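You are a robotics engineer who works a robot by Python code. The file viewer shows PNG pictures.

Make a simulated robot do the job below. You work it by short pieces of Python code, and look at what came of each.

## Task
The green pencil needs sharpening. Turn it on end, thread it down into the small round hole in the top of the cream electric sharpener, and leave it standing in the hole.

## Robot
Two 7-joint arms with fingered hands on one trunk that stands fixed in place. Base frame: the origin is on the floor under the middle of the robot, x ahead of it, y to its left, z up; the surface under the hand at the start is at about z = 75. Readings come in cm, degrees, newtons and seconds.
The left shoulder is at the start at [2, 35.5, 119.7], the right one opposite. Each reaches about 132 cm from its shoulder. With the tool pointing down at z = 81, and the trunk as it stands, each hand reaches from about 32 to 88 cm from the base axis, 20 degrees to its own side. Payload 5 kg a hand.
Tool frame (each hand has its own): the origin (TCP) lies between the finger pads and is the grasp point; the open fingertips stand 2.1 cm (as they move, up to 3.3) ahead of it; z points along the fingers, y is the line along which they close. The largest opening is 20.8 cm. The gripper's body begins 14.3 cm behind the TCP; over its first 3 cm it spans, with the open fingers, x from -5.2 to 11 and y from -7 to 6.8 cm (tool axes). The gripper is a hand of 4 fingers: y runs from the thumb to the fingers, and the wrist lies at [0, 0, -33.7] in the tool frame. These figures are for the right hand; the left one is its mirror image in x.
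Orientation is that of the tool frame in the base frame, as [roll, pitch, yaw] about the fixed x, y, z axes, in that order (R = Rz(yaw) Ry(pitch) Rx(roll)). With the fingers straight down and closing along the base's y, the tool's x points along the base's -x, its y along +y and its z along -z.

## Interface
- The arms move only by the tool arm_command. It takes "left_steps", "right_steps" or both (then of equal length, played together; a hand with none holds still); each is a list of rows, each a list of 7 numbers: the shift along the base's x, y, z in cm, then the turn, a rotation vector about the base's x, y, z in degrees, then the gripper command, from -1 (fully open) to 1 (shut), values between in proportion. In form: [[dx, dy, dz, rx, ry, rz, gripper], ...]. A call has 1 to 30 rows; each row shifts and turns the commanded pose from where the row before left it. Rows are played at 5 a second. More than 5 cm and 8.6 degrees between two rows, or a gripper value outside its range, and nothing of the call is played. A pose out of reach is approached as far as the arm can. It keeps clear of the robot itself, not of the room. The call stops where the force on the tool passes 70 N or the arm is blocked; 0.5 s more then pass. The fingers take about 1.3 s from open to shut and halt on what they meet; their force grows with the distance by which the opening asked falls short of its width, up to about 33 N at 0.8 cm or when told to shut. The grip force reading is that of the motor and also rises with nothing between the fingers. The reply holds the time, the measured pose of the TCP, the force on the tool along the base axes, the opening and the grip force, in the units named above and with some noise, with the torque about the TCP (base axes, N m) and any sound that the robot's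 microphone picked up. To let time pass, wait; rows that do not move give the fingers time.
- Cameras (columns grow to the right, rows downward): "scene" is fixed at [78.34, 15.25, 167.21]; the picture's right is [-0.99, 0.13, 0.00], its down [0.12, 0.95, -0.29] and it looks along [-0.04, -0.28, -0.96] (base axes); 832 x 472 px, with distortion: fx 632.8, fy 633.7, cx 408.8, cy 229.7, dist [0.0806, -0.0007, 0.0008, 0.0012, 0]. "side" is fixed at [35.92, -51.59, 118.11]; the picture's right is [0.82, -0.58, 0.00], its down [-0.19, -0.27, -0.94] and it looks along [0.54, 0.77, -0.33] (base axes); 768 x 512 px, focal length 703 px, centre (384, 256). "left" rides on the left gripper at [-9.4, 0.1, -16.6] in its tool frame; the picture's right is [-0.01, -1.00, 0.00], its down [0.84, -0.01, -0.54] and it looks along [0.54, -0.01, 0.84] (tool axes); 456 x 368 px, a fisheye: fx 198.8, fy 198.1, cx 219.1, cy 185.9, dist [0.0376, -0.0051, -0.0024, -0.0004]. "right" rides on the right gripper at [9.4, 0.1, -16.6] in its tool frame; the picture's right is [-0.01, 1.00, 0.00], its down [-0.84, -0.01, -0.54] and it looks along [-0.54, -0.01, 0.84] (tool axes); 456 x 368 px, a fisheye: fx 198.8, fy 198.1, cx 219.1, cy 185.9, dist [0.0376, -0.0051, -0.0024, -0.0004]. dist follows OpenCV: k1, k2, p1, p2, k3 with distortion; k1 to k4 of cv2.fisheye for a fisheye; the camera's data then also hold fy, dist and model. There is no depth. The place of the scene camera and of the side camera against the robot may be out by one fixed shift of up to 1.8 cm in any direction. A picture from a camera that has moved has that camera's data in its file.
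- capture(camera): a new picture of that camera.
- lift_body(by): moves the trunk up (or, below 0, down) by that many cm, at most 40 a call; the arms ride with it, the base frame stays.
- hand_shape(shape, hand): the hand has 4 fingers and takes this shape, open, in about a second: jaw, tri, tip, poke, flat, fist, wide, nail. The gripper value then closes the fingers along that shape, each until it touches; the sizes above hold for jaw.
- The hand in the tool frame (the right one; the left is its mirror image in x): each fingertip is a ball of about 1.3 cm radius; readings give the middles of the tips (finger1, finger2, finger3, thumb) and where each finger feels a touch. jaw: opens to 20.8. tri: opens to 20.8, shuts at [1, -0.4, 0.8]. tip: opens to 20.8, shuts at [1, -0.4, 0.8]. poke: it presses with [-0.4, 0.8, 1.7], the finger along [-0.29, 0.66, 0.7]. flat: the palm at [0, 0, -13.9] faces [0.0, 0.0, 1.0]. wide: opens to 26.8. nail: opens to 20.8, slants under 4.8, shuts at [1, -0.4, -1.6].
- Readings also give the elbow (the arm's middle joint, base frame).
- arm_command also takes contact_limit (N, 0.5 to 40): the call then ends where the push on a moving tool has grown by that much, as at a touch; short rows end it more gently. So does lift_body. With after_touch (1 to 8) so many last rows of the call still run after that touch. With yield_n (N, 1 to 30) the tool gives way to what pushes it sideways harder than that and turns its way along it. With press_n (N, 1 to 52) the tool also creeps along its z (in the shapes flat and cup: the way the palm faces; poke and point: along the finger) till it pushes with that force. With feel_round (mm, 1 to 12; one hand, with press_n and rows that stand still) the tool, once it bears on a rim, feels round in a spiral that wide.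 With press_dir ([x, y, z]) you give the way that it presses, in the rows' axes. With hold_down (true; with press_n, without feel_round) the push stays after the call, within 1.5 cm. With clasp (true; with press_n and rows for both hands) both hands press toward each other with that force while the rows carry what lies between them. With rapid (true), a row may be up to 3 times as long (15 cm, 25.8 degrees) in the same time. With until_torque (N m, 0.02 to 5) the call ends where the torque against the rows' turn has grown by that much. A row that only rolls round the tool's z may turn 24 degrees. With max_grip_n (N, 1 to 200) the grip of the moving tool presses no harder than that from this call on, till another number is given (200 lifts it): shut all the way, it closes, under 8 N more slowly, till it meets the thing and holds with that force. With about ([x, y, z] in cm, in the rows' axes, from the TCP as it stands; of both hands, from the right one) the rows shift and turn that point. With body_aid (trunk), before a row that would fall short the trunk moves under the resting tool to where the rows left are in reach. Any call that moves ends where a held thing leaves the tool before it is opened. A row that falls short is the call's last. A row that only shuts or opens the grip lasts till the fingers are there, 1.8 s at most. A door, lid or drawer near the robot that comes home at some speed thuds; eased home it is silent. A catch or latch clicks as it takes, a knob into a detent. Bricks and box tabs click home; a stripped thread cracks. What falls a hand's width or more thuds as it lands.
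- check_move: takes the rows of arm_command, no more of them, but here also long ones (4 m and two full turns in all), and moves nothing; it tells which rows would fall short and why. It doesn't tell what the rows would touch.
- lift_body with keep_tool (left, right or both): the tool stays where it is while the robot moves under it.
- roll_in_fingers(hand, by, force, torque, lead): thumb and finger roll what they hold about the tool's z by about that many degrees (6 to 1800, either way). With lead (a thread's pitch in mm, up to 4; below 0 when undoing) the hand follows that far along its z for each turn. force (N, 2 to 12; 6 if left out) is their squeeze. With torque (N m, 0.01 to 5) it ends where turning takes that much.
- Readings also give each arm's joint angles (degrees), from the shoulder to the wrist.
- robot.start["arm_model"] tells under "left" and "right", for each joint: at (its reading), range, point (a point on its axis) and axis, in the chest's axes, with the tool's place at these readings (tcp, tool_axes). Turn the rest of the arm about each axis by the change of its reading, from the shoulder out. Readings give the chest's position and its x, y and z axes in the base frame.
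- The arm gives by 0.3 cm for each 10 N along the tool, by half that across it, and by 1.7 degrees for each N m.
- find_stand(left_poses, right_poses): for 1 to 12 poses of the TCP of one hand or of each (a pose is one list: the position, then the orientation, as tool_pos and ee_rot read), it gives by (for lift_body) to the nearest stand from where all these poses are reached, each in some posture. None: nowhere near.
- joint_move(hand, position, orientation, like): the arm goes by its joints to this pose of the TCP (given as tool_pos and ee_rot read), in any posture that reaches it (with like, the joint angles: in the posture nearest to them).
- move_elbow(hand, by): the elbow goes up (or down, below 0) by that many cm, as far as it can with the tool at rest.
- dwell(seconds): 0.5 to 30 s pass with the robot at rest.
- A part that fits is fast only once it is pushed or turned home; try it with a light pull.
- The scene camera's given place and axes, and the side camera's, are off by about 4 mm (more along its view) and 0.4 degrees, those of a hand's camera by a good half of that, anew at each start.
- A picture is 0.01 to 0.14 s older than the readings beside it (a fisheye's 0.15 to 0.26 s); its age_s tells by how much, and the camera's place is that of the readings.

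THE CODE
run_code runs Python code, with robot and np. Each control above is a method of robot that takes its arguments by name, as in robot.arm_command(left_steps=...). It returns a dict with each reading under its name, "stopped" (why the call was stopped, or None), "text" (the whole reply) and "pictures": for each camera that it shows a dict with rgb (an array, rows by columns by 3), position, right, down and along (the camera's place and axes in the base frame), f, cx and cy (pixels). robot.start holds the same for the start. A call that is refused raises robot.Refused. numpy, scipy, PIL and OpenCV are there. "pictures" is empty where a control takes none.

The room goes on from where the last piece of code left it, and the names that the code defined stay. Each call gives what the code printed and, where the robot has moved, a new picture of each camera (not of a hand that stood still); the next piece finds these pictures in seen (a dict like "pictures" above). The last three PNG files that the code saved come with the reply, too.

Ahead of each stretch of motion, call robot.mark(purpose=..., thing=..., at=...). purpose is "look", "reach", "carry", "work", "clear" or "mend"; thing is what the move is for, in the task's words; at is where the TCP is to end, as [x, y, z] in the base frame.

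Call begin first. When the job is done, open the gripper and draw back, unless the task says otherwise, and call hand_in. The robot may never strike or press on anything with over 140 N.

Request:
begin()

```text
The code runs in /workdir/runs/start0.
time: 0.0
left_tool_pos: [77.35, 30.66, 102.05]
left_ee_rot: [180.0, 0.0, -176.2]
left_wrist_force: [0.1, -0.4, -0.2]
left_moment: [-0.01, -0.03, 0.01]
left_finger_gap: 20.8
left_finger_force: 0.2
left_shape: jaw
left_fingertips: [[-2.91, 11.66, 0.84], [2.87, 11.72, 0.77], [2.92, -11.71, 0.8], [-2.94, -11.73, 0.86]]
left_joint angles: [90.7, 35.7, -72.6, 85.3, -91.0, 107.8, -36.7]
left_elbow: [45.49, 62.57, 121.28]
right_tool_pos: [74.82, -21.39, 103.13]
right_ee_rot: [-180.0, 0.1, -176.4]
right_wrist_force: [0.5, 0.3, 0.1]
right_moment: [-0.01, 0.01, -0.03]
right_finger_gap: 20.79
right_finger_force: 0.0
right_shape: jaw
right_fingertips: [[2.9, 11.65, 0.9], [-2.86, 11.55, 0.9], [-2.89, -11.59, 0.88], [2.81, -11.7, 0.78]]
right_joint angles: [127.7, 23.4, -127.7, 87.2, -53.5, 74.6, 133.3]
right_elbow: [41.62, -52.87, 147.2]
trunk travel left (down, up): [-57.5, 4.6]
chest position: [0.12, 0.06, 119.75]
chest axes: [[1.0, 0.0, -0.0008], [0.0, 1.0, 0.0], [0.0008, 0.0, 1.0]]
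at 0 s; pictures: scene, right, left, side
```

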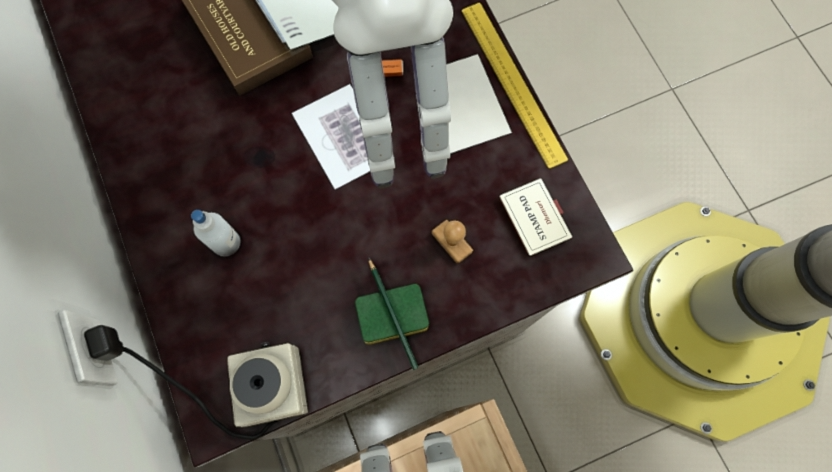

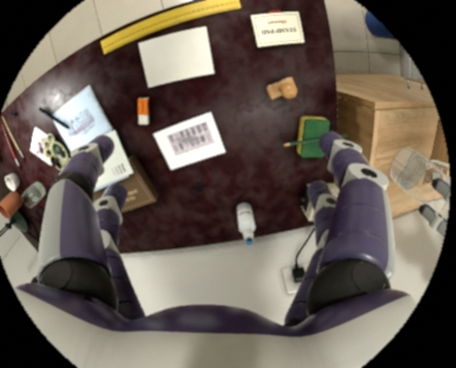

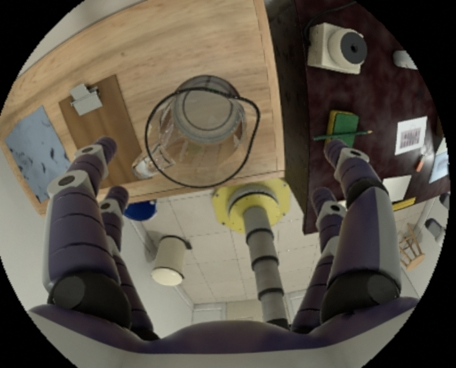

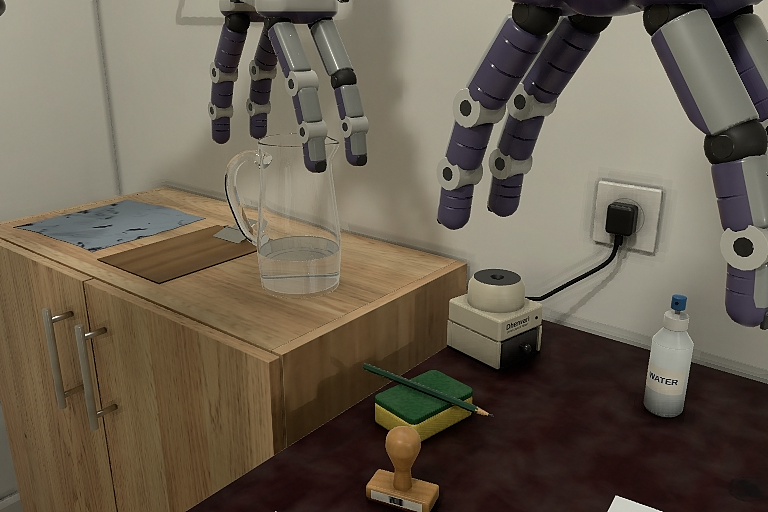

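```python
import cv2, json
from PIL import Image
S=robot.start
print(S.keys())
for k,p in S['pictures'].items():
    print(k,{a:(b if a!='rgb' else b.shape) for a,b in p.items()})
print(json.dumps(S['arm_model'],default=str))
def crop(p,box,s,name):
    im=Image.fromarray(p['rgb']).crop(box)
    im=im.resize((im.width*s,im.height*s),Image.BICUBIC); im.save(name)
P=S['pictures']
crop(P['scene'],(200,230,460,450),4,'a.png')
crop(P['side'],(340,250,570,450),5,'b.png')
```

```text
dict_keys(['stopped', 'text', 'time', 'left_tool_pos', 'left_ee_rot', 'left_wrist_force', 'left_moment', 'left_finger_gap', 'left_finger_force', 'left_shape', 'left_fingertips', 'left_joint angles', 'left_elbow', 'right_tool_pos', 'right_ee_rot', 'right_wrist_force', 'right_moment', 'right_finger_gap', 'right_finger_force', 'right_shape', 'right_fingertips', 'right_joint angles', 'right_elbow', 'trunk travel left (down, up)', 'chest position', 'chest axes', 'pictures', 'arm_model'])
scene {'position': array([ 78.34,  15.25, 167.21]), 'right': array([-0.9921,  0.1257,  0.    ]), 'down': array([ 0.1205,  0.9507, -0.2857]), 'along': array([-0.0359, -0.2835, -0.9583]), 'f': 632.8, 'cx': 408.8, 'cy': 229.7, 'fy': 633.7, 'dist': array([ 0.0806, -0.0007,  0.0008,  0.0012,  0.    ]), 'model': 'radial', 'age_s': 0.039, 'rgb': (472, 832, 3)}
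right {'position': array([ 65.4 , -22.08, 119.86]), 'right': array([-5.040e-02,  9.988e-01, -8.000e-04]), 'down': array([0.8413, 0.0429, 0.5389]), 'along': array([ 0.5382,  0.0266, -0.8424]), 'f': 198.8, 'cx': 219.1, 'cy': 185.9, 'fy': 198.1, 'dist': array([ 0.0376, -0.0051, -0.0024, -0.0004]), 'model': 'fisheye', 'age_s': 0.208, 'rgb': (368, 456, 3)}
left {'position': array([ 86.87,  31.58, 118.49]), 'right': array([ 7.880e-02, -9.969e-01, -3.000e-04]), 'down': array([-0.8404, -0.0666,  0.5379]), 'along': array([-0.5362, -0.0421, -0.843 ]), 'f': 198.8, 'cx': 219.1, 'cy': 185.9, 'fy': 198.1, 'dist': array([ 0.0376, -0.0051, -0.0024, -0.0004]), 'model': 'fisheye', 'age_s': 0.221, 'rgb': (368, 456, 3)}
side {'position': array([ 35.92, -51.59, 118.11]), 'right': array([ 0.8169, -0.5768,  0.    ]), 'down': array([-0.1912, -0.2708, -0.9434]), 'along': array([ 0.5442,  0.7707, -0.3315]), 'f': 703.4, 'cx': 384.0, 'cy': 256.0, 'age_s': 0.046, 'rgb': (512, 768, 3)}
{"left": {"at": [90.68, 35.67, -72.55, 85.31, -90.96, 107.79, -36.72], "range": [[-66.0, 170.0], [-23.0, 147.0], [-147.0, 147.0], [2.0, 144.0], [-164.0, 164.0], [-115.0, 115.0], [-172.0, 172.0]], "point": [[2.0, 26.86, 0.0], [2.0, 35.53, 0.0], [14.42, 44.45, 0.15], [45.45, 62.37, 1.63], [57.59, 53.86, 6.18], [77.33, 30.67, 15.97], [77.34, 30.67, 10.47]], "axis": [[0.0, -1.0, 0.0], [-0.0118, 0.0, 0.9999], [-0.8123, -0.5832, -0.0096], [0.1861, -0.2436, -0.9519], [-0.6173, 0.7247, -0.3061], [0.7612, 0.6485, 0.0005], [-0.0007, 0.0001, 1.0]], "slides": [false, false, false, false, false, false, false], "tcp": [77.36, 30.67, -17.75], "tool_axes": [[-0.9979, -0.0647, -0.0007], [-0.0647, 0.9979, -0.0002], [0.0007, -0.0001, -1.0]]}, "right": {"at": [127.71, 23.44, -127.75, 87.24, -53.47, 74.62, 133.33], "range": [[-66.0, 170.0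], [-23.0, 147.0], [-147.0, 147.0], [2.0, 144.0], [-164.0, 164.0], [-115.0, 115.0], [-172.0, 172.0]], "point": [[2.0, -26.86, 0.0], [2.0, -35.53, 0.0], [13.1, -41.62, 8.58], [41.31, -53.11, 27.51], [53.79, -44.1, 25.67], [74.82, -21.53, 17.21], [74.83, -21.53, 11.71]], "axis": [[0.0, -1.0, 0.0], [0.6117, 0.0, -0.7911], [0.7258, -0.3978, 0.5612], [-0.291, 0.5617, 0.7745], [0.6576, 0.7054, -0.2645], [-0.7316, 0.6817, -0.0006], [0.0009, 0.0, -1.0]], "slides": [false, false, false, false, false, false, false], "tcp": [74.85, -21.53, -16.51], "tool_axes": [[-0.9979, -0.0643, -0.0009], [-0.0643, 0.9979, 0.0], [0.0009, 0.0, -1.0]]}}
at 0 s; pictures: a.png, b.png
```

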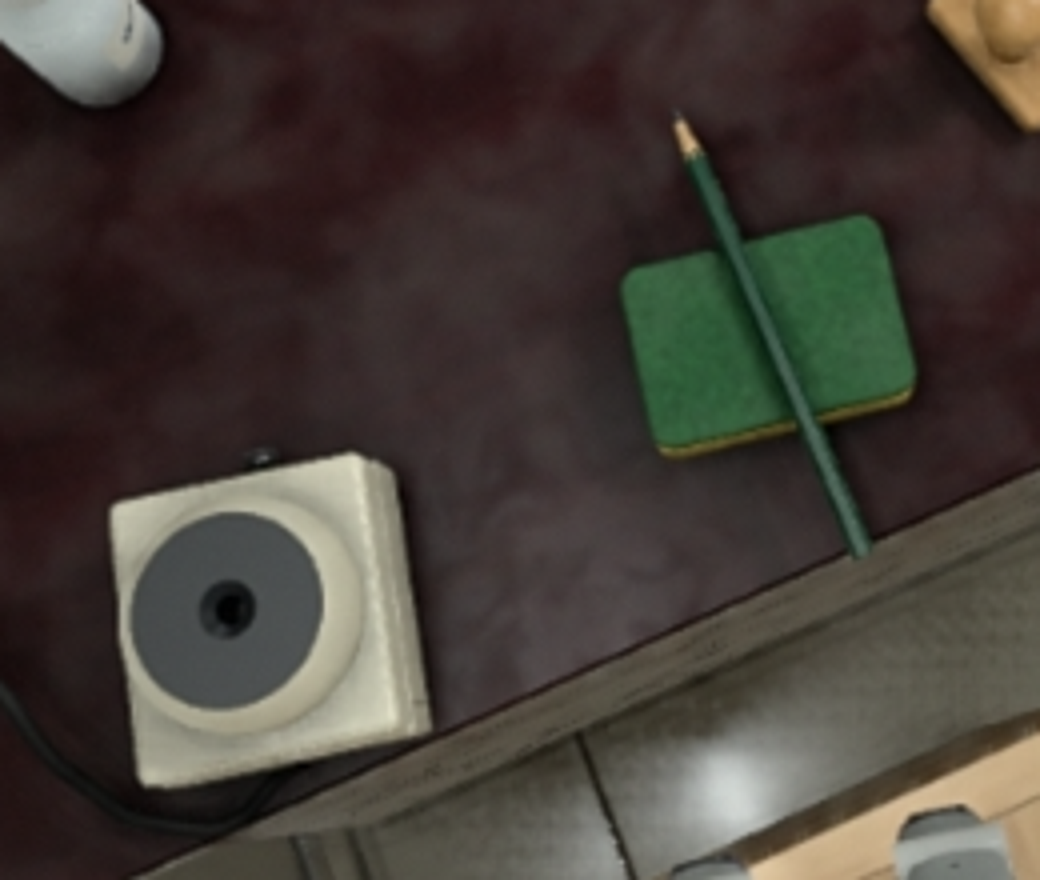

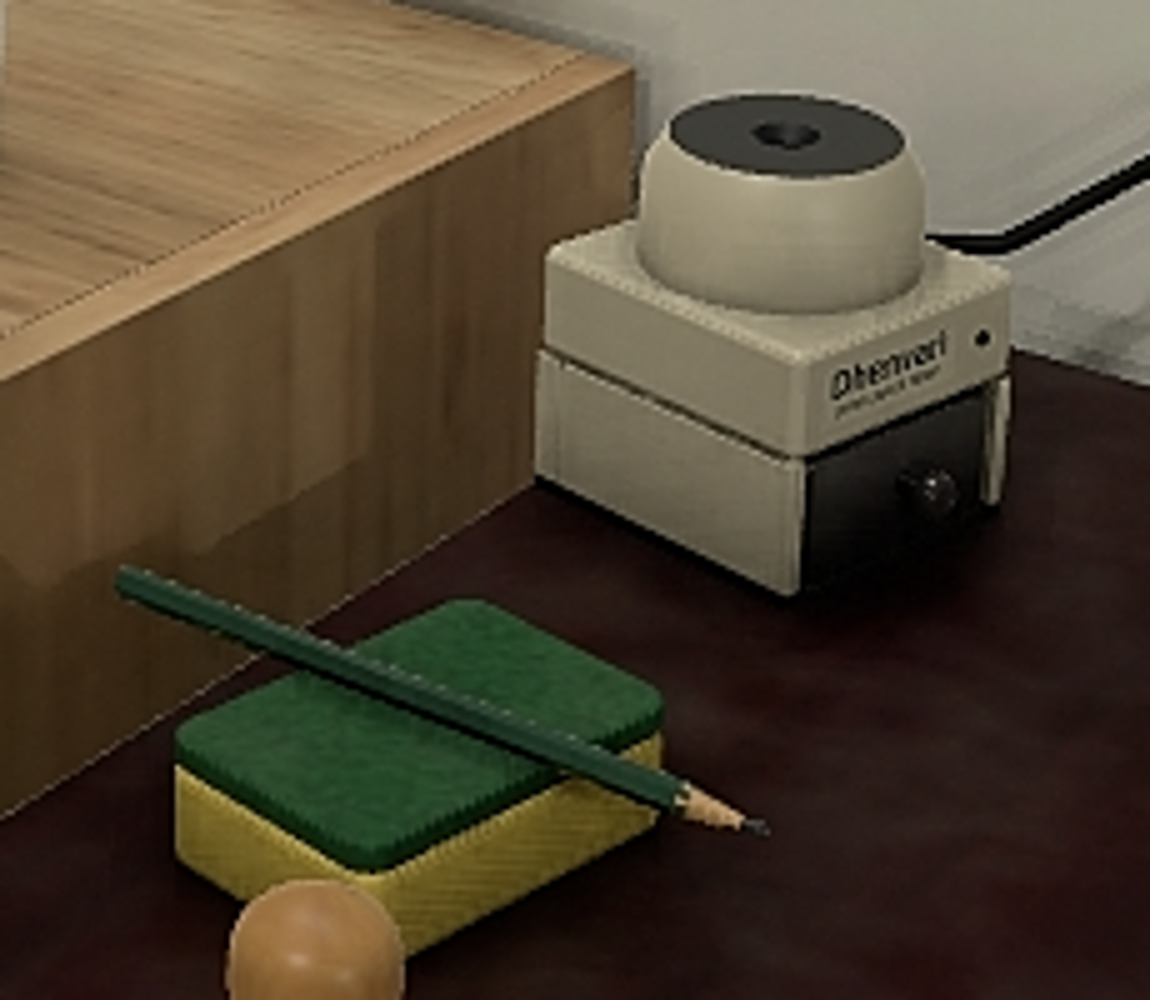

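```python
from scipy.spatial.transform import Rotation as Rot
def ray(p,u,v):
    K=np.array([[p['f'],0,p['cx']],[0,p.get('fy',p['f']),p['cy']],[0,0,1.]])
    pt=np.array([[[u,v]]],float)
    m=p.get('model')
    if m=='fisheye': x,y=cv2.fisheye.undistortPoints(pt,K,np.array(p['dist'],float))[0,0]
    elif m=='radial': x,y=cv2.undistortPoints(pt,K,np.array(p['dist'],float))[0,0]
    else: x,y=(u-p['cx'])/p['f'],(v-p['cy'])/p['f']
    d=x*np.array(p['right'])+y*np.array(p['down'])+np.array(p['along'])
    return np.array(p['position'],float),d/np.linalg.norm(d)
def proj(p,X):
    X=np.atleast_2d(np.array(X,float))-p['position']
    c=np.stack([X@p['right'],X@p['down'],X@p['along']],1)
    K=np.array([[p['f'],0,p['cx']],[0,p.get('fy',p['f']),p['cy']],[0,0,1.]])
    m=p.get('model')
    if m=='fisheye':
        r=np.hypot(c[:,0],c[:,1]); th=np.arctan2(r,c[:,2]); k=p['dist']
        td=th*(1+k[0]*th**2+k[1]*th**4+k[2]*th**6+k[3]*th**8)
        return np.stack([K[0,0]*td*c[:,0]/r+K[0,2],K[1,1]*td*c[:,1]/r+K[1,2]],1)
    d=np.array(p['dist'],float) if m=='radial' else np.zeros(5)
    return cv2.projectPoints(c,np.zeros(3),np.zeros(3),K,d)[0][:,0]
def tri(rays):
    A=np.zeros((3,3));b=np.zeros(3)
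    for o,d in rays:
        M=np.eye(3)-np.outer(d,d);A+=M;b+=M@o
    X=np.linalg.solve(A,b)
    return X,[round(float(np.linalg.norm(np.cross(X-o,d))),2) for o,d in rays]
def onz(r,z):
    o,d=r; return o+d*(z-o[2])/d[2]
sc=lambda u,v:ray(P['scene'],200+(u+.5)/4-.5,230+(v+.5)/4-.5)
sd=lambda u,v:ray(P['side'],340+(u+.5)/5-.5,250+(v+.5)/5-.5)
np.set_printoptions(precision=2,suppress=True)
pts={'tip':((676,110),(770,830)),'cone':((694,157),(682,800)),'end':((862,553),(118,577)),'hole':((228,608),(786,134)),
 'shcorner':((360,456),(800,358)),'shc2':((112,505),(1010,270)),'shc3':((398,735),(548,252)),'knob':((262,458),(935,490)),
 'sp1':((872,217),(372,858)),'sp2':((625,275),(660,700))}
for k,(a,b) in pts.items(): print(k,*tri([sc(*a),sd(*b)]))
crop(P['right'],(260,90,370,240),7,'a.png')
crop(P['left'],(290,10,400,160),7,'b.png')
```

```text
tip [81.1  -7.34 79.06] [0.22, 0.22]
cone [80.55 -5.48 79.03] [0.34, 0.34]
end [76.27  8.95 79.19] [0.45, 0.45]
hole [96.29  8.48 85.92] [0.27, 0.27]
shcorner [92.57  3.88 82.35] [0.24, 0.24]
shc2 [100.6    4.46  82.51] [0.3, 0.3]
shc3 [92.02 12.74 82.2 ] [0.19, 0.19]
knob [96.66  2.93 78.  ] [0.26, 0.26]
sp1 [74.54 -2.71 78.39] [0.29, 0.29]
sp2 [83.43 -1.64 78.6 ] [0.36, 0.36]
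at 0 s; pictures: a.png, b.png
```

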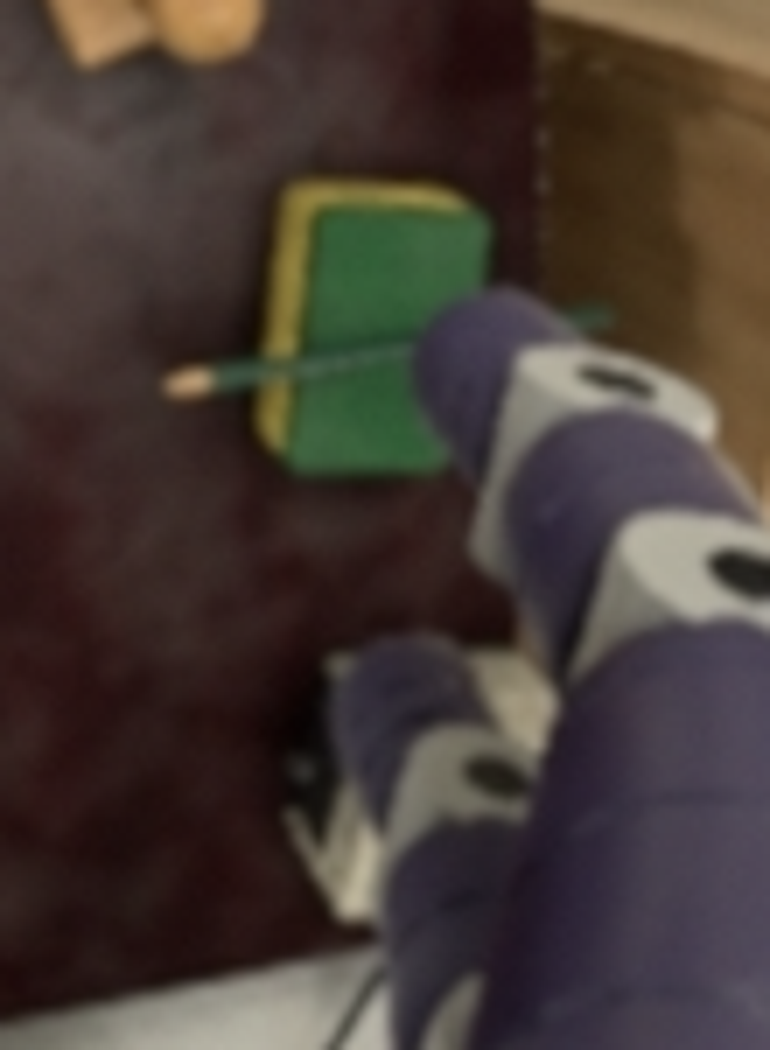

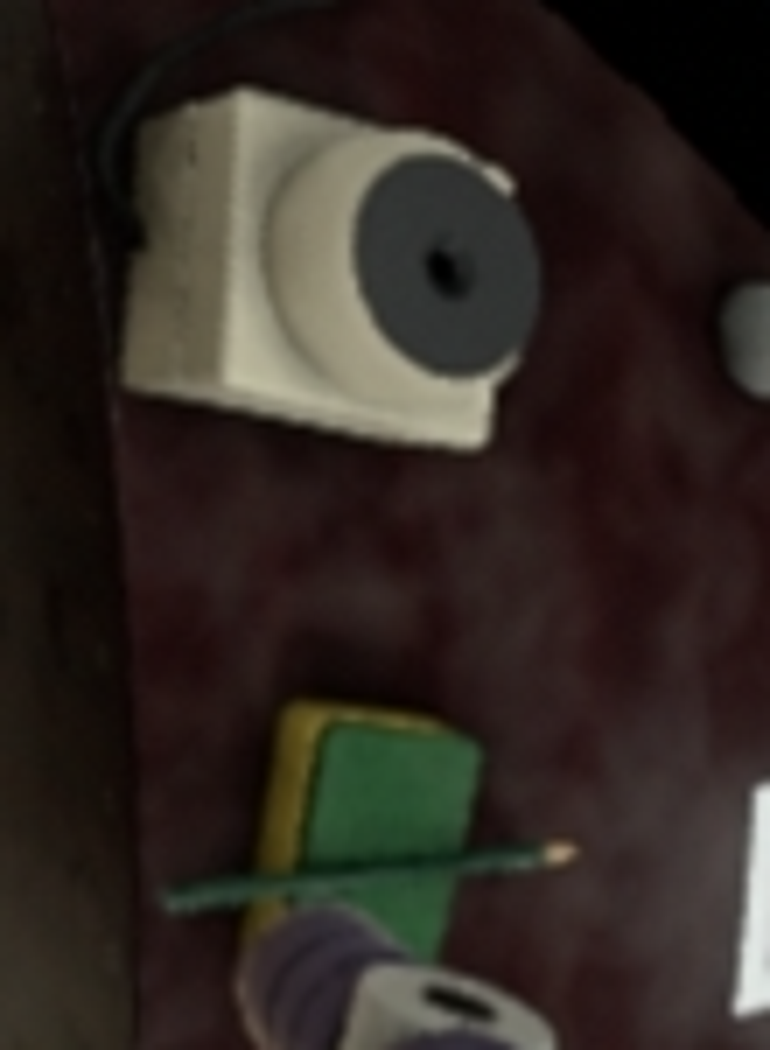

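```python
rr=lambda u,v:ray(P['right'],260+(u+.5)/7-.5,90+(v+.5)/7-.5)
ll=lambda u,v:ray(P['left'],290+(u+.5)/7-.5,10+(v+.5)/7-.5)
print('tip',*tri([rr(150,388),ll(592,850)]))
print('cone',*tri([rr(214,378),ll(541,857)]))
print('end',*tri([rr(613,314),ll(165,901)]))
H=np.array([96.29,8.48,85.92])
o,d=ll(449,268); print('hole', onz((o,d),85.92), onz((o,d),85))
def tool2base(r,h,pts):
    R=Rot.from_euler('xyz',r[h+'_ee_rot'],degrees=True).as_matrix()
    return np.array(r[h+'_tool_pos'])+np.atleast_2d(pts)@R.T
from PIL import ImageDraw
def overlay(p,X,box,s,name,rad=None):
    im=Image.fromarray(p['rgb']).crop(box)
    im=im.resize((im.width*s,im.height*s),Image.BICUBIC)
    dr=ImageDraw.Draw(im)
    X=np.atleast_2d(X)
    for x,(u,v) in zip(X,proj(p,X)):
        u=(u-box[0]+.5)*s-.5;v=(v-box[1]+.5)*s-.5
        r=3 if rad is None else rad*p['f']/((x-p['position'])@p['along'])*s
        dr.ellipse((u-r,v-r,u+r,v+r),outline=(255,0,0))
        dr.ellipse((u-1,v-1,u+1,v+1),fill=(255,255,0))
    im.save(name)
T=np.vstack([tool2base(S,'right',S['right_fingertips']),tool2base(S,'left',S['left_fingertips'])])
print(T)
overlay(P['side'],T,(180,60,768,350),3,'a.png',1.3)
overlay(P['scene'],T,(320,100,500,472),4,'b.png',1.3)
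```

```text
tip [80.36 -7.35 78.38] [0.23, 0.23]
cone [79.71 -5.15 78.3 ] [0.1, 0.1]
end [75.55  9.57 78.29] [0.1, 0.1]
hole [95.73  9.4  85.92] [95.98  8.77 85.  ]
[[ 71.2   -9.94 102.22]
 [ 76.95  -9.68 102.23]
 [ 78.43 -32.78 102.26]
 [ 72.75 -33.24 102.35]
 [ 79.48  42.49 101.21]
 [ 73.71  42.16 101.28]
 [ 75.21  18.78 101.25]
 [ 81.06  19.15 101.19]]
at 0 s; pictures: a.png, b.png
```

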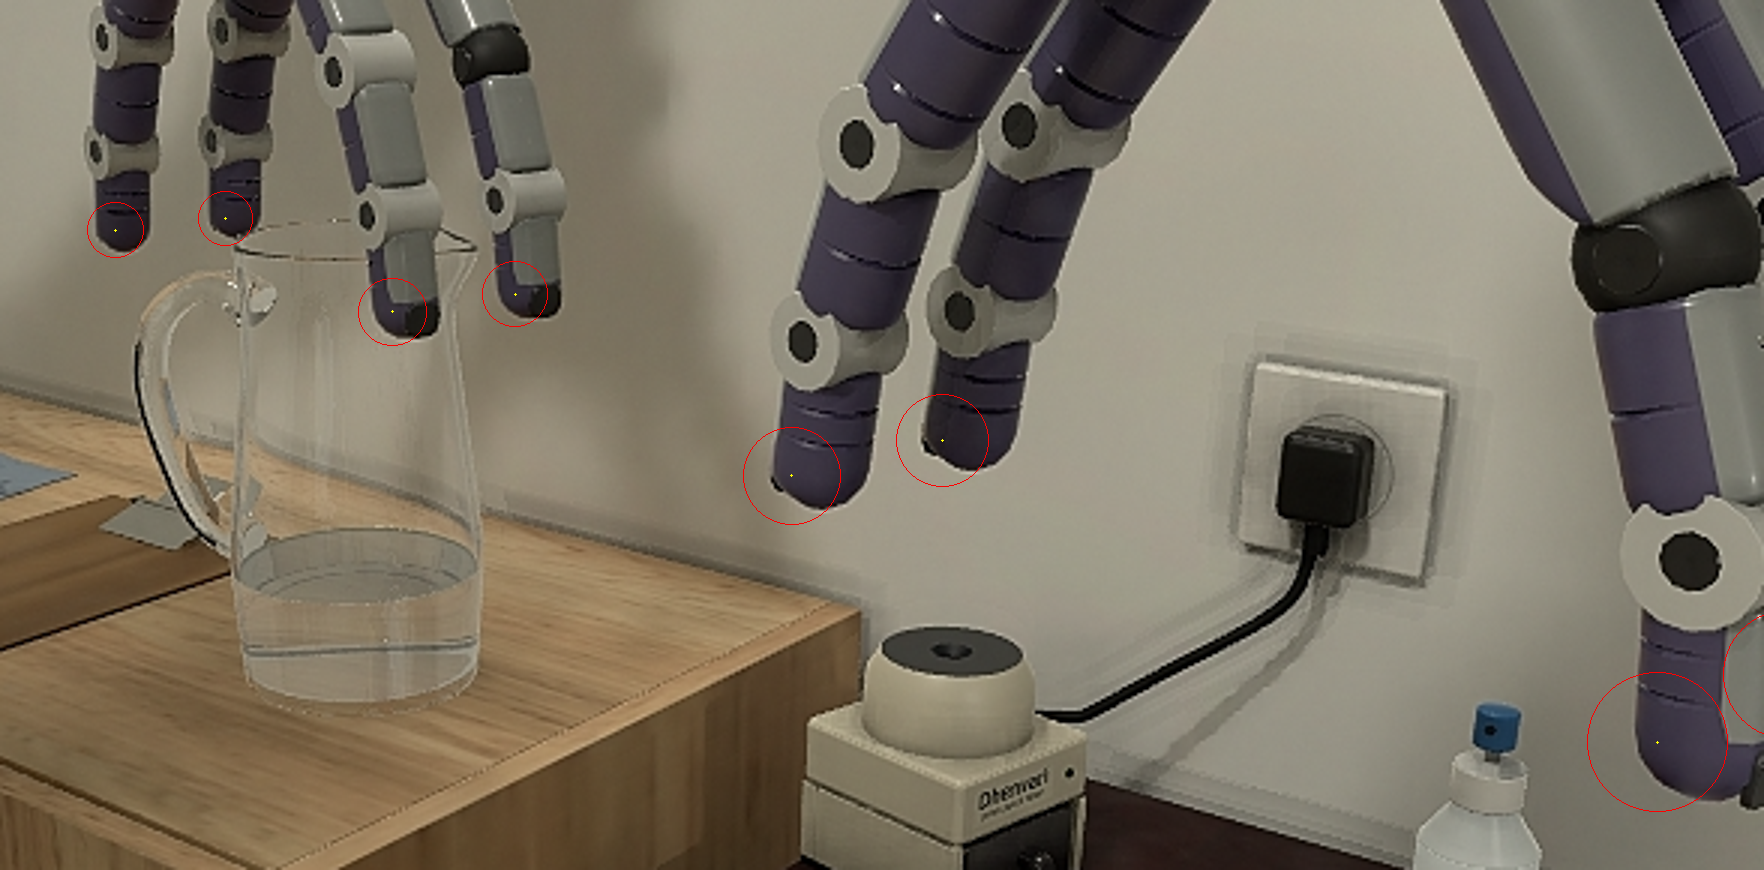

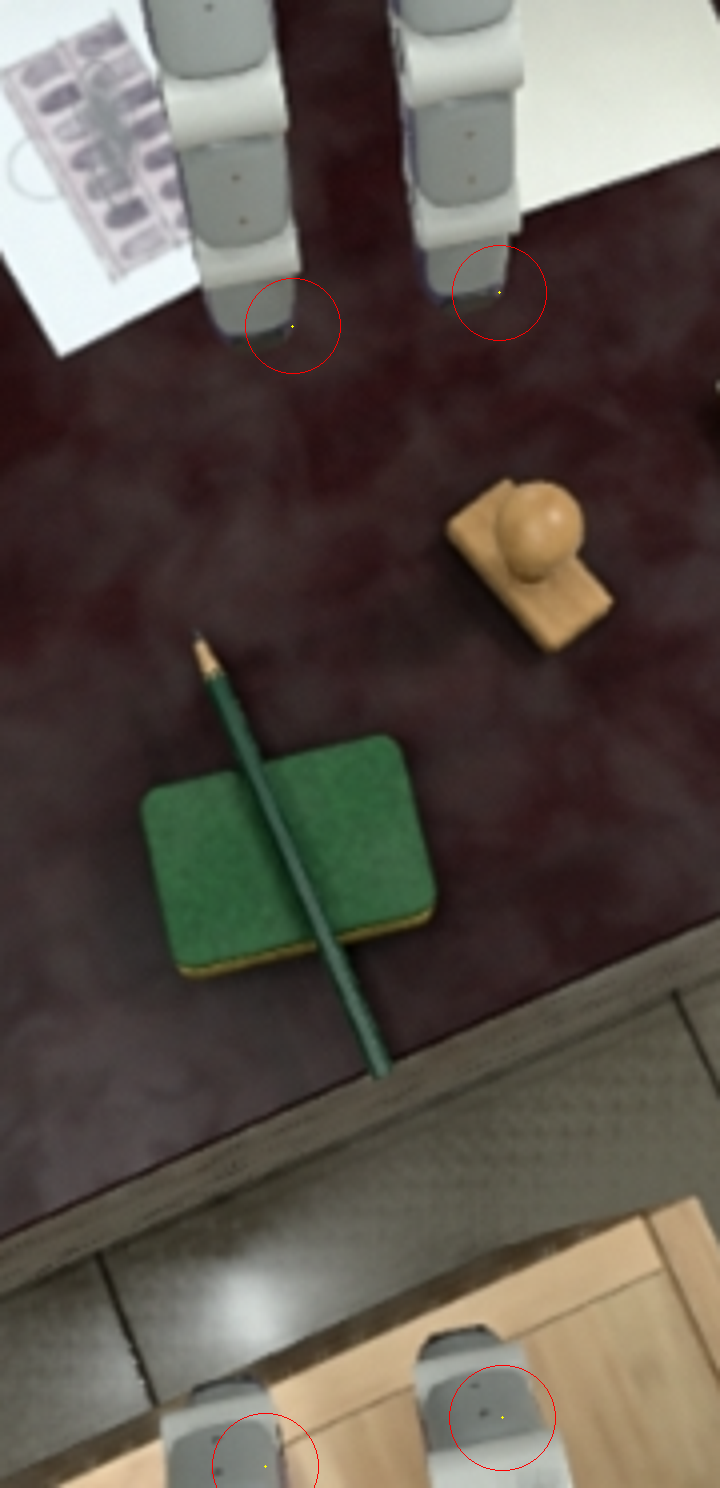

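```python
off=np.array([-0.8,0.35,-0.75])
SC=lambda u,v:ray(P['scene'],u,v); SD=lambda u,v:ray(P['side'],u,v)
for k,(a,b) in {'cab corner':((495,401),(277,357)),'bottle top':((198,216),(679,297)),'stamp':((455,231),(403,441)),'plug':((100,342),(622,216))}.items():
    X,e=tri([SC(*a),SD(*b)]); print(k,X+off,e)
zc=onz(SD(467,264),tri([SC(495,401),SD(277,357)])[0][2])+off; print('cab far corner',zc)
X,e=tri([SD(298,139),ray(P['left'],203,137)]);print('jug top',X,e)
for n,uv in {'edgeA':(812,421),'edgeB':(733,245),'c1':(665,450),'c2':(912,392)}.items(): print(n,onz(sc(*uv),78.65)+off)
for uv in [(192,467),(633,272)]: print('table',onz(SC(*uv),75.7)+off)
# kinematics
def fk(q,h='right',chest=None):
    m=S['arm_model'][h]; R=np.eye(3); t=np.zeros(3); pts=[]
    for i in range(7):
        a=np.array(m['axis'][i]);p=np.array(m['point'][i]); pts.append(R@p+t)
        Ri=Rot.from_rotvec(a/np.linalg.norm(a)*np.radians(q[i]-m['at'][i])).as_matrix()
        t=t+R@(p-Ri@p); R=R@Ri
    c=np.array(S['chest position'])
    return R@np.array(m['tcp'])+t+c, R@np.array(m['tool_axes']).T, np.array(pts)+c
print(fk(S['right_joint angles'])[:2])
def RM(r,h='right'): return Rot.from_euler('xyz',r[h+'_ee_rot'],degrees=True).as_matrix()
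tip=np.array([80.33,-7.2,78.32]); end=np.array([75.5,9.45,78.32])
d=(tip-end)/np.linalg.norm(tip-end); print(d,np.linalg.norm(tip-end))
zt=np.array([0,0,-1.]); Rg=np.stack([d,np.cross(zt,d),zt],1)
G=end+2.5*d-2.9*d+np.array([0,0,0.3]); print(G)
def Rfin(a):
    z=np.array([np.cos(np.radians(a)),np.sin(np.radians(a)),0]);x=np.array([0,0,-1.]);return np.stack([x,np.cross(z,x),z],1)
def row(p0,R0,p1,R1,g): return list(p1-p0)+list(np.degrees(Rot.from_matrix(R1@R0.T).as_rotvec()))+[g]
p0=np.array(S['right_tool_pos']);R0=RM(S)
Hh=np.array([95.5,8.85,85.2])
for a in (45,60,70):
    W=[(p0,R0),(G+[0,0,6]+3*d,Rg),(G,Rg),(G+[0,0,6]+3*d,Rg),(Hh+[0,0,20],Rfin(a)),(Hh+[0,0,13],Rfin(a))]
    rows=[row(*W[i],*W[i+1],0.7) for i in range(len(W)-1)]
    print(a,robot.check_move(right_steps=rows)['text'])
```

```text
cab corner [66.29 14.49 80.01] [0.28, 0.28]
bottle top [101.21 -12.66  88.28] [0.13, 0.13]
stamp [67.7  -8.51 81.03] [0.27, 0.27]
plug [111.29   2.6   92.06] [0.26, 0.26]
cab far corner [104.79  25.1   80.01]
jug top [ 81.13  32.57 101.53] [0.0, 0.0]
edgeA [76.99  4.38 77.9 ]
edgeB [79.01 -2.09 77.9 ]
c1 [82.15  4.73 77.9 ]
c2 [73.41  3.83 77.9 ]
table [106.97  17.59  74.95]
table [42.38 -0.96 74.95]
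(array([ 75.01, -21.4 , 103.28]), array([[-1.  , -0.07,  0.  ],
       [-0.07,  1.  ,  0.  ],
       [-0.  ,  0.  , -1.  ]]))
[ 0.28 -0.96  0.  ] 17.33641831521148
[75.39  9.83 78.62]
45 every row is in reach
right fingertips at the last pose, as now bent (base frame): [[88.0, 17.5, 95.3], [88.0, 17.6, 101.1], [104.4, 1.2, 101.1], [104.4, 1.0, 95.3]]
60 every row is in reach
right fingertips at the last pose, as now bent (base frame): [[85.9, 15.3, 95.3], [85.9, 15.3, 101.1], [106.0, 3.7, 101.1], [106.1, 3.5, 95.3]]
70 every row is in reach
right fingertips at the last pose, as now bent (base frame): [[84.9, 13.5, 95.3], [84.9, 13.5, 101.1], [106.7, 5.6, 101.1], [106.8, 5.5, 95.3]]
at 0 s; pictures: scene, side
```

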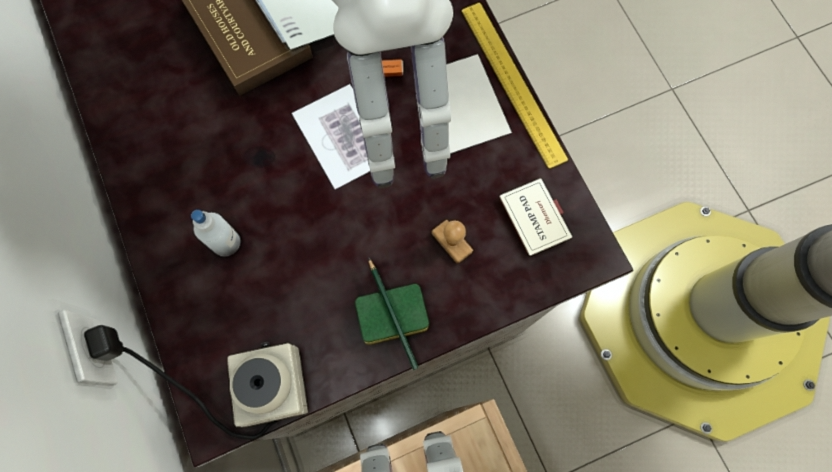

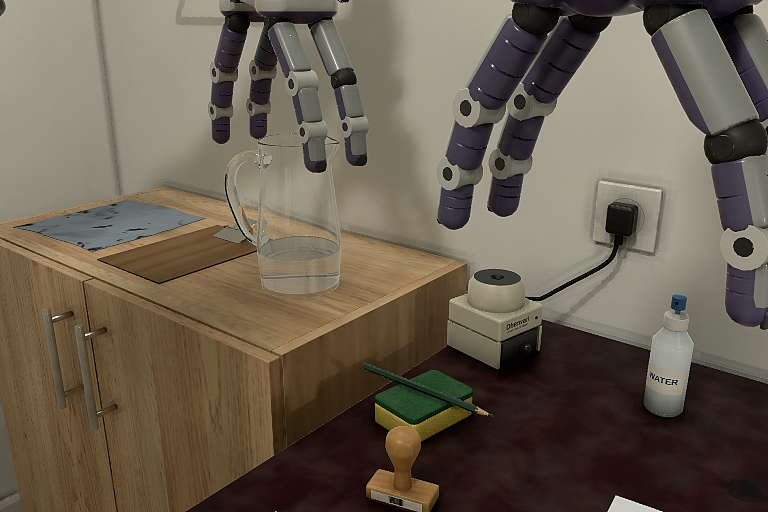

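```python
def prof(n,ramp=0.25):
    t=np.linspace(0,1,2001); v=np.clip(np.minimum(t,1-t)/ramp,0,1); v=0.15+0.85*v
    s=np.concatenate([[0],np.cumsum((v[1:]+v[:-1])/2)]); s/=s[-1]
    return np.interp(np.linspace(0,1,n+1),t,s)
def bez(C,s):
    C=[np.array(c,float) for c in C]
    while len(C)>1: C=[(1-s)*a+s*b for a,b in zip(C[:-1],C[1:])]
    return C[0]
def slerp(R0,R1,s): return Rot.from_rotvec(s*Rot.from_matrix(R1@R0.T).as_rotvec()).as_matrix()@R0
def torows(poses,gs):
    rows=[[float(x) for x in row(*poses[i],*poses[i+1],gs[i])] for i in range(len(poses)-1)]
    a=np.array(rows); print('rows',len(rows),'max step',np.linalg.norm(a[:,:3],axis=1).max().round(2),np.linalg.norm(a[:,3:6],axis=1).max().round(2))
    return rows
def show(r,h='right'):
    print('stopped',r['stopped'])
    for k in r:
        if k.startswith(h) or k in('time','chest position','sound'): print(k,r[k])
n=16; s=prof(n)
PG=G+2.5*d+[0,0,5]
poses=[(bez([p0,p0+[0.7,14,-5],PG+3*d+[0,0,5],PG],x),slerp(R0,Rg,x)) for x in s]
gs=[min(0.68,-1+1.68*(i+1)/9) for i in range(n)]
rows=torows(poses,gs)
l0=np.array(S['left_tool_pos']);L0=RM(S,'left')
sl=list(prof(10))+[1]*6
lrows=torows([(bez([l0,l0+[0,0,6],l0+[0,4,9]],x),L0) for x in sl],[-1]*n)
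c=robot.check_move(right_steps=rows,left_steps=lrows); print(c['text'])
if 'every row is in reach' in c['text']:
    robot.mark(purpose='reach',thing='green pencil',at=[float(x) for x in PG])
    r=robot.arm_command(right_steps=rows,left_steps=lrows); print(r['text'])
    cmd=(PG.copy(),Rg.copy())
```

```text
rows 16 max step 3.42 8.14
rows 16 max step 1.34 0.0
every row is in reach
left fingertips at the last pose, as now bent (base frame): [[79.5, 46.5, 110.1], [73.7, 46.2, 110.1], [75.2, 22.8, 110.1], [81.1, 23.2, 110.1]]
right fingertips at the last pose, as now bent (base frame): [[65.8, 1.3, 82.8], [64.2, 6.8, 82.8], [86.4, 13.3, 82.8], [88.2, 7.8, 82.9]]
time: 3.8
left_tool_pos: [77.49, 34.74, 110.99]
left_ee_rot: [180.0, 0.0, -176.2]
left_wrist_force: [-0.6, -0.7, 0.7]
left_moment: [0.0, -0.03, 0.02]
left_finger_gap: 20.81
left_finger_force: 0.1
left_shape: jaw
left_fingertips: [[-2.91, 11.66, 0.84], [2.87, 11.72, 0.77], [2.92, -11.71, 0.8], [-2.94, -11.73, 0.86]]
left_joint angles: [107.2, 38.1, -88.3, 81.0, -78.3, 104.1, -41.7]
left_elbow: [42.3, 64.26, 132.6]
right_tool_pos: [76.06, 7.23, 83.65]
right_ee_rot: [-179.9, 0.0, -73.7]
right_wrist_force: [-0.3, -0.2, 1.9]
right_moment: [-0.01, 0.0, -0.04]
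right_finger_gap: 3.27
right_finger_force: 0.0
right_shape: jaw
right_fingertips: [[2.89, 2.85, 0.86], [-2.94, 2.87, 0.82], [-2.97, -2.93, 0.77], [2.9, -2.94, 0.82]]
right_joint angles: [102.7, -0.8, -114.1, 67.7, -68.2, 73.3, 46.2]
right_elbow: [51.85, -31.21, 129.7]
left joints allow a turn about the tool's z of: [130.0, -220.0]
right joints allow a turn about the tool's z of: [140.0, -220.0]
trunk travel left (down, up): [-57.5, 4.6]
chest position: [0.09, -0.12, 119.93]
chest axes: [[1.0, 0.0001, -0.0005], [-0.0001, 1.0, 0.0001], [0.0005, -0.0001, 1.0]]
at 4 s; pictures: scene, right, left, side
```

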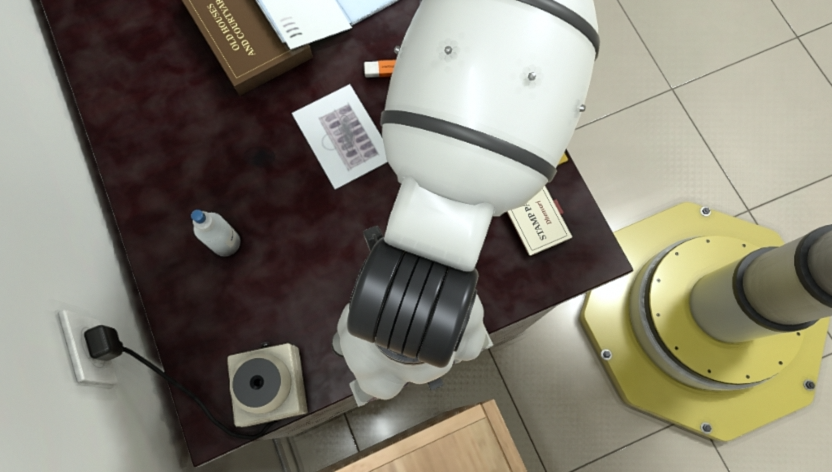

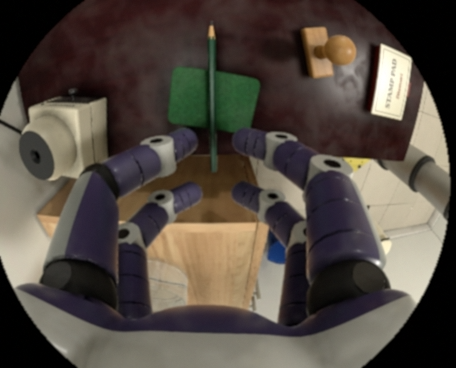

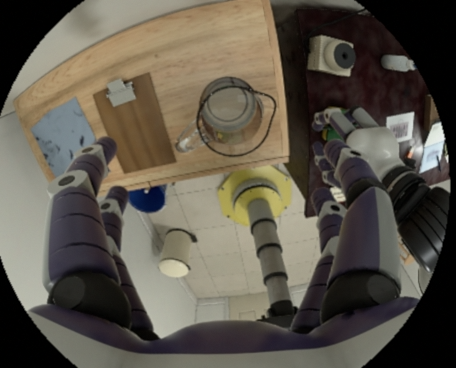

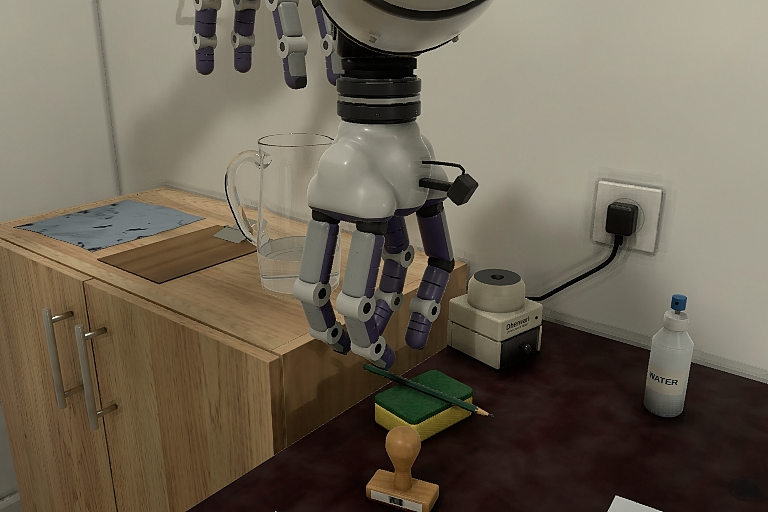

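```python
r1=r; P1=dict(seen)
T=tool2base(r1,'right',r1['right_fingertips'])
overlay(P1['right'],np.vstack([T,tip,end]),(140,10,290,220),6,'a.png')
overlay(P1['side'],np.vstack([T,tip,end])-off,(290,250,520,450),5,'b.png')
crop(P1['right'],(10,80,120,190),8,'c.png')
print({k:v for k,v in P1['right'].items() if k!='rgb'})
```

```text
{'position': array([ 78.66,  -1.83, 100.48]), 'right': array([-0.96, -0.27,  0.  ]), 'down': array([-0.22,  0.81,  0.54]), 'along': array([-0.14,  0.52, -0.84]), 'f': 198.8, 'cx': 219.1, 'cy': 185.9, 'fy': 198.1, 'dist': array([ 0.04, -0.01, -0.  , -0.  ]), 'model': 'fisheye', 'age_s': 0.226}
at 4 s; pictures: a.png, b.png, c.png
```

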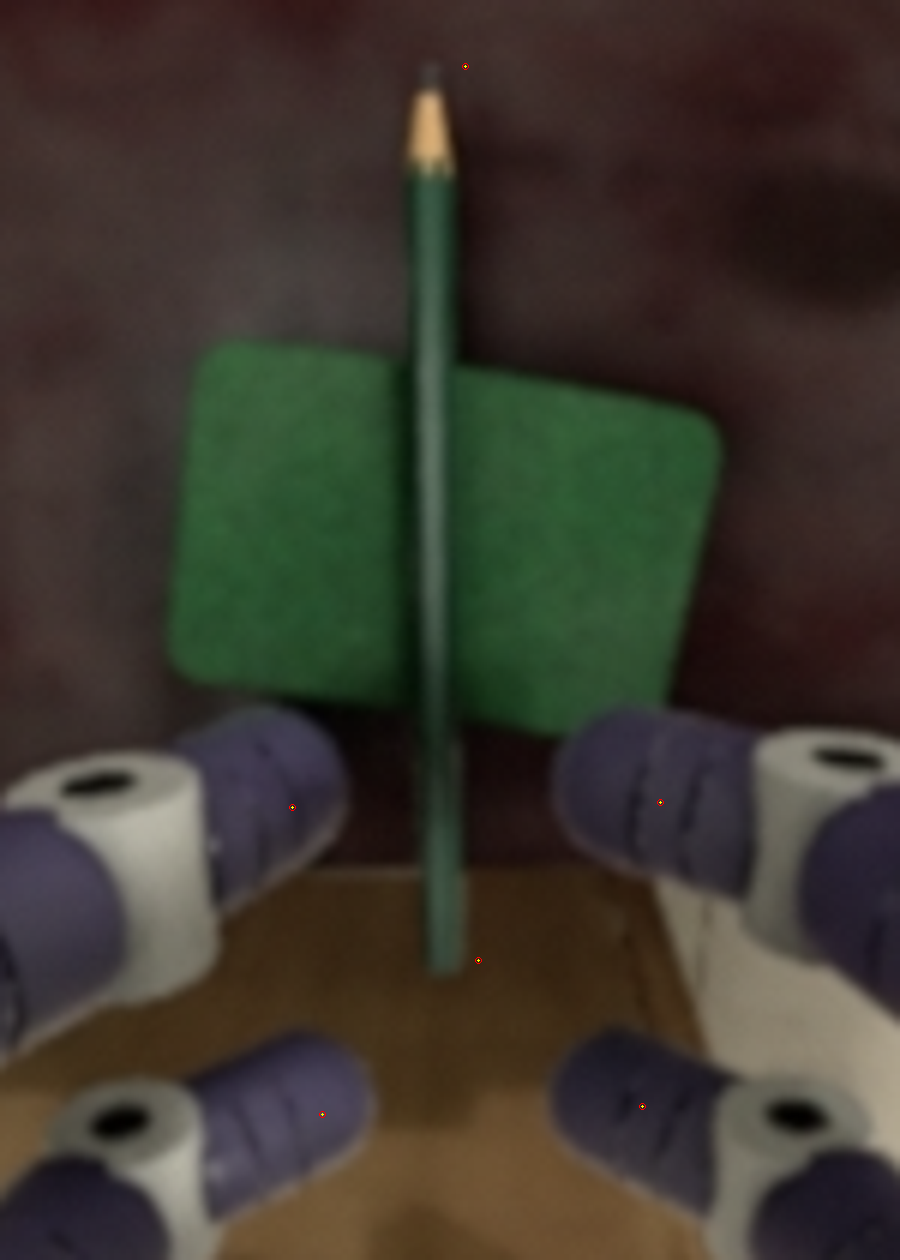

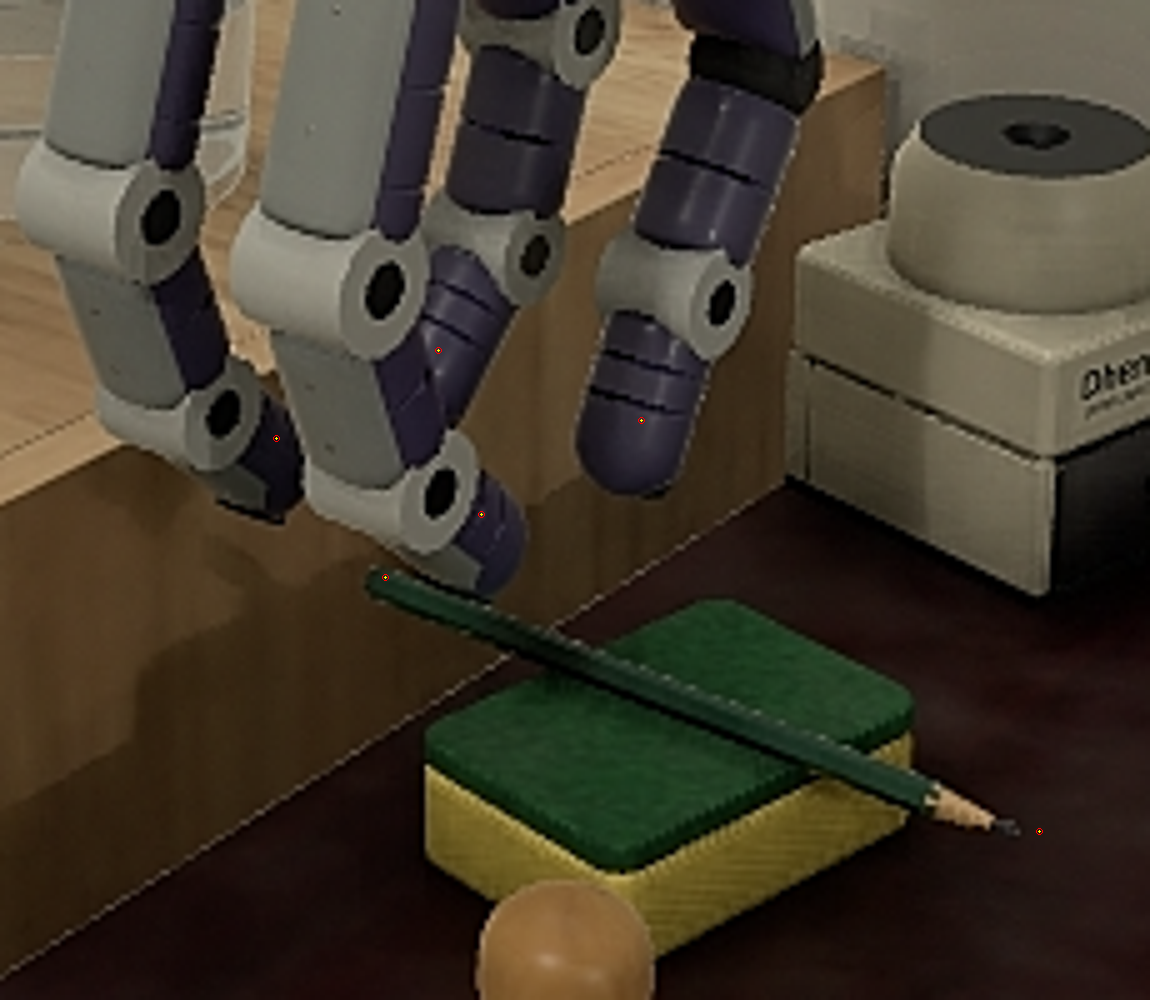

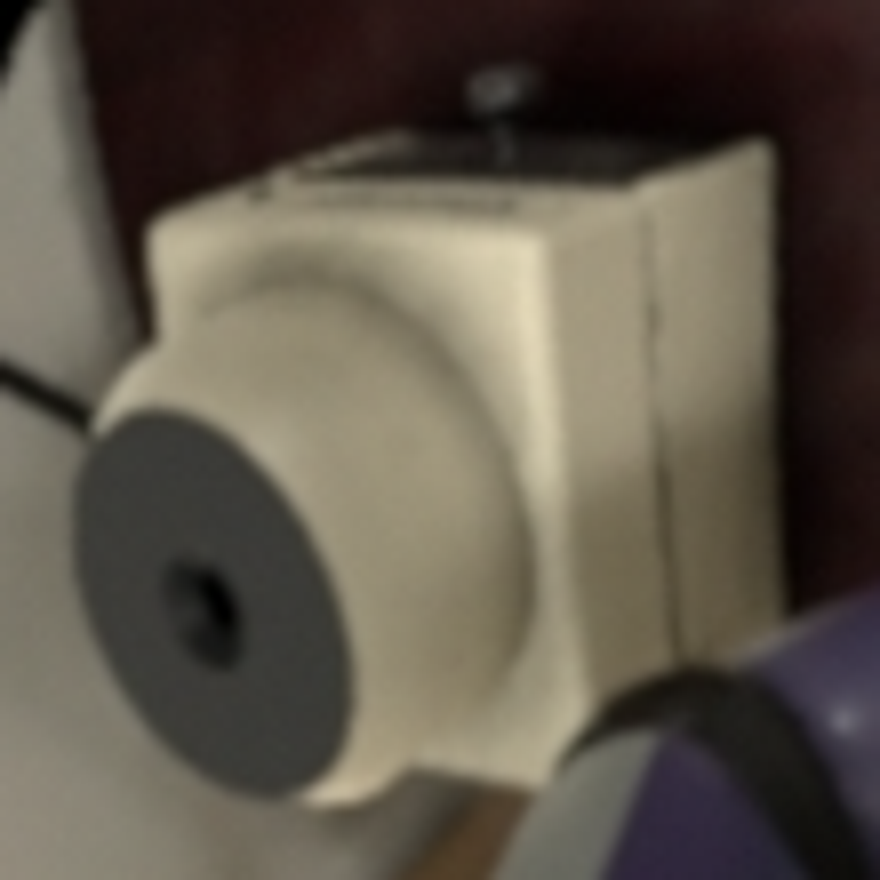

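```python
c=robot.capture(camera='right'); print(c.keys()); PR1=c['pictures']['right']
overlay(PR1,np.vstack([T,tip,end]),(140,10,290,220),6,'a.png')
overlay(P1['side'],np.vstack([tool2base(r1,'left',r1['left_fingertips'])])-off,(180,20,350,110),6,'b.png')
crop(P1['left'],(300,25,380,150),8,'c.png')
```

```text
dict_keys(['stopped', 'text', 'taken', 'pictures'])
at 4 s; pictures: a.png, b.png, c.png
```

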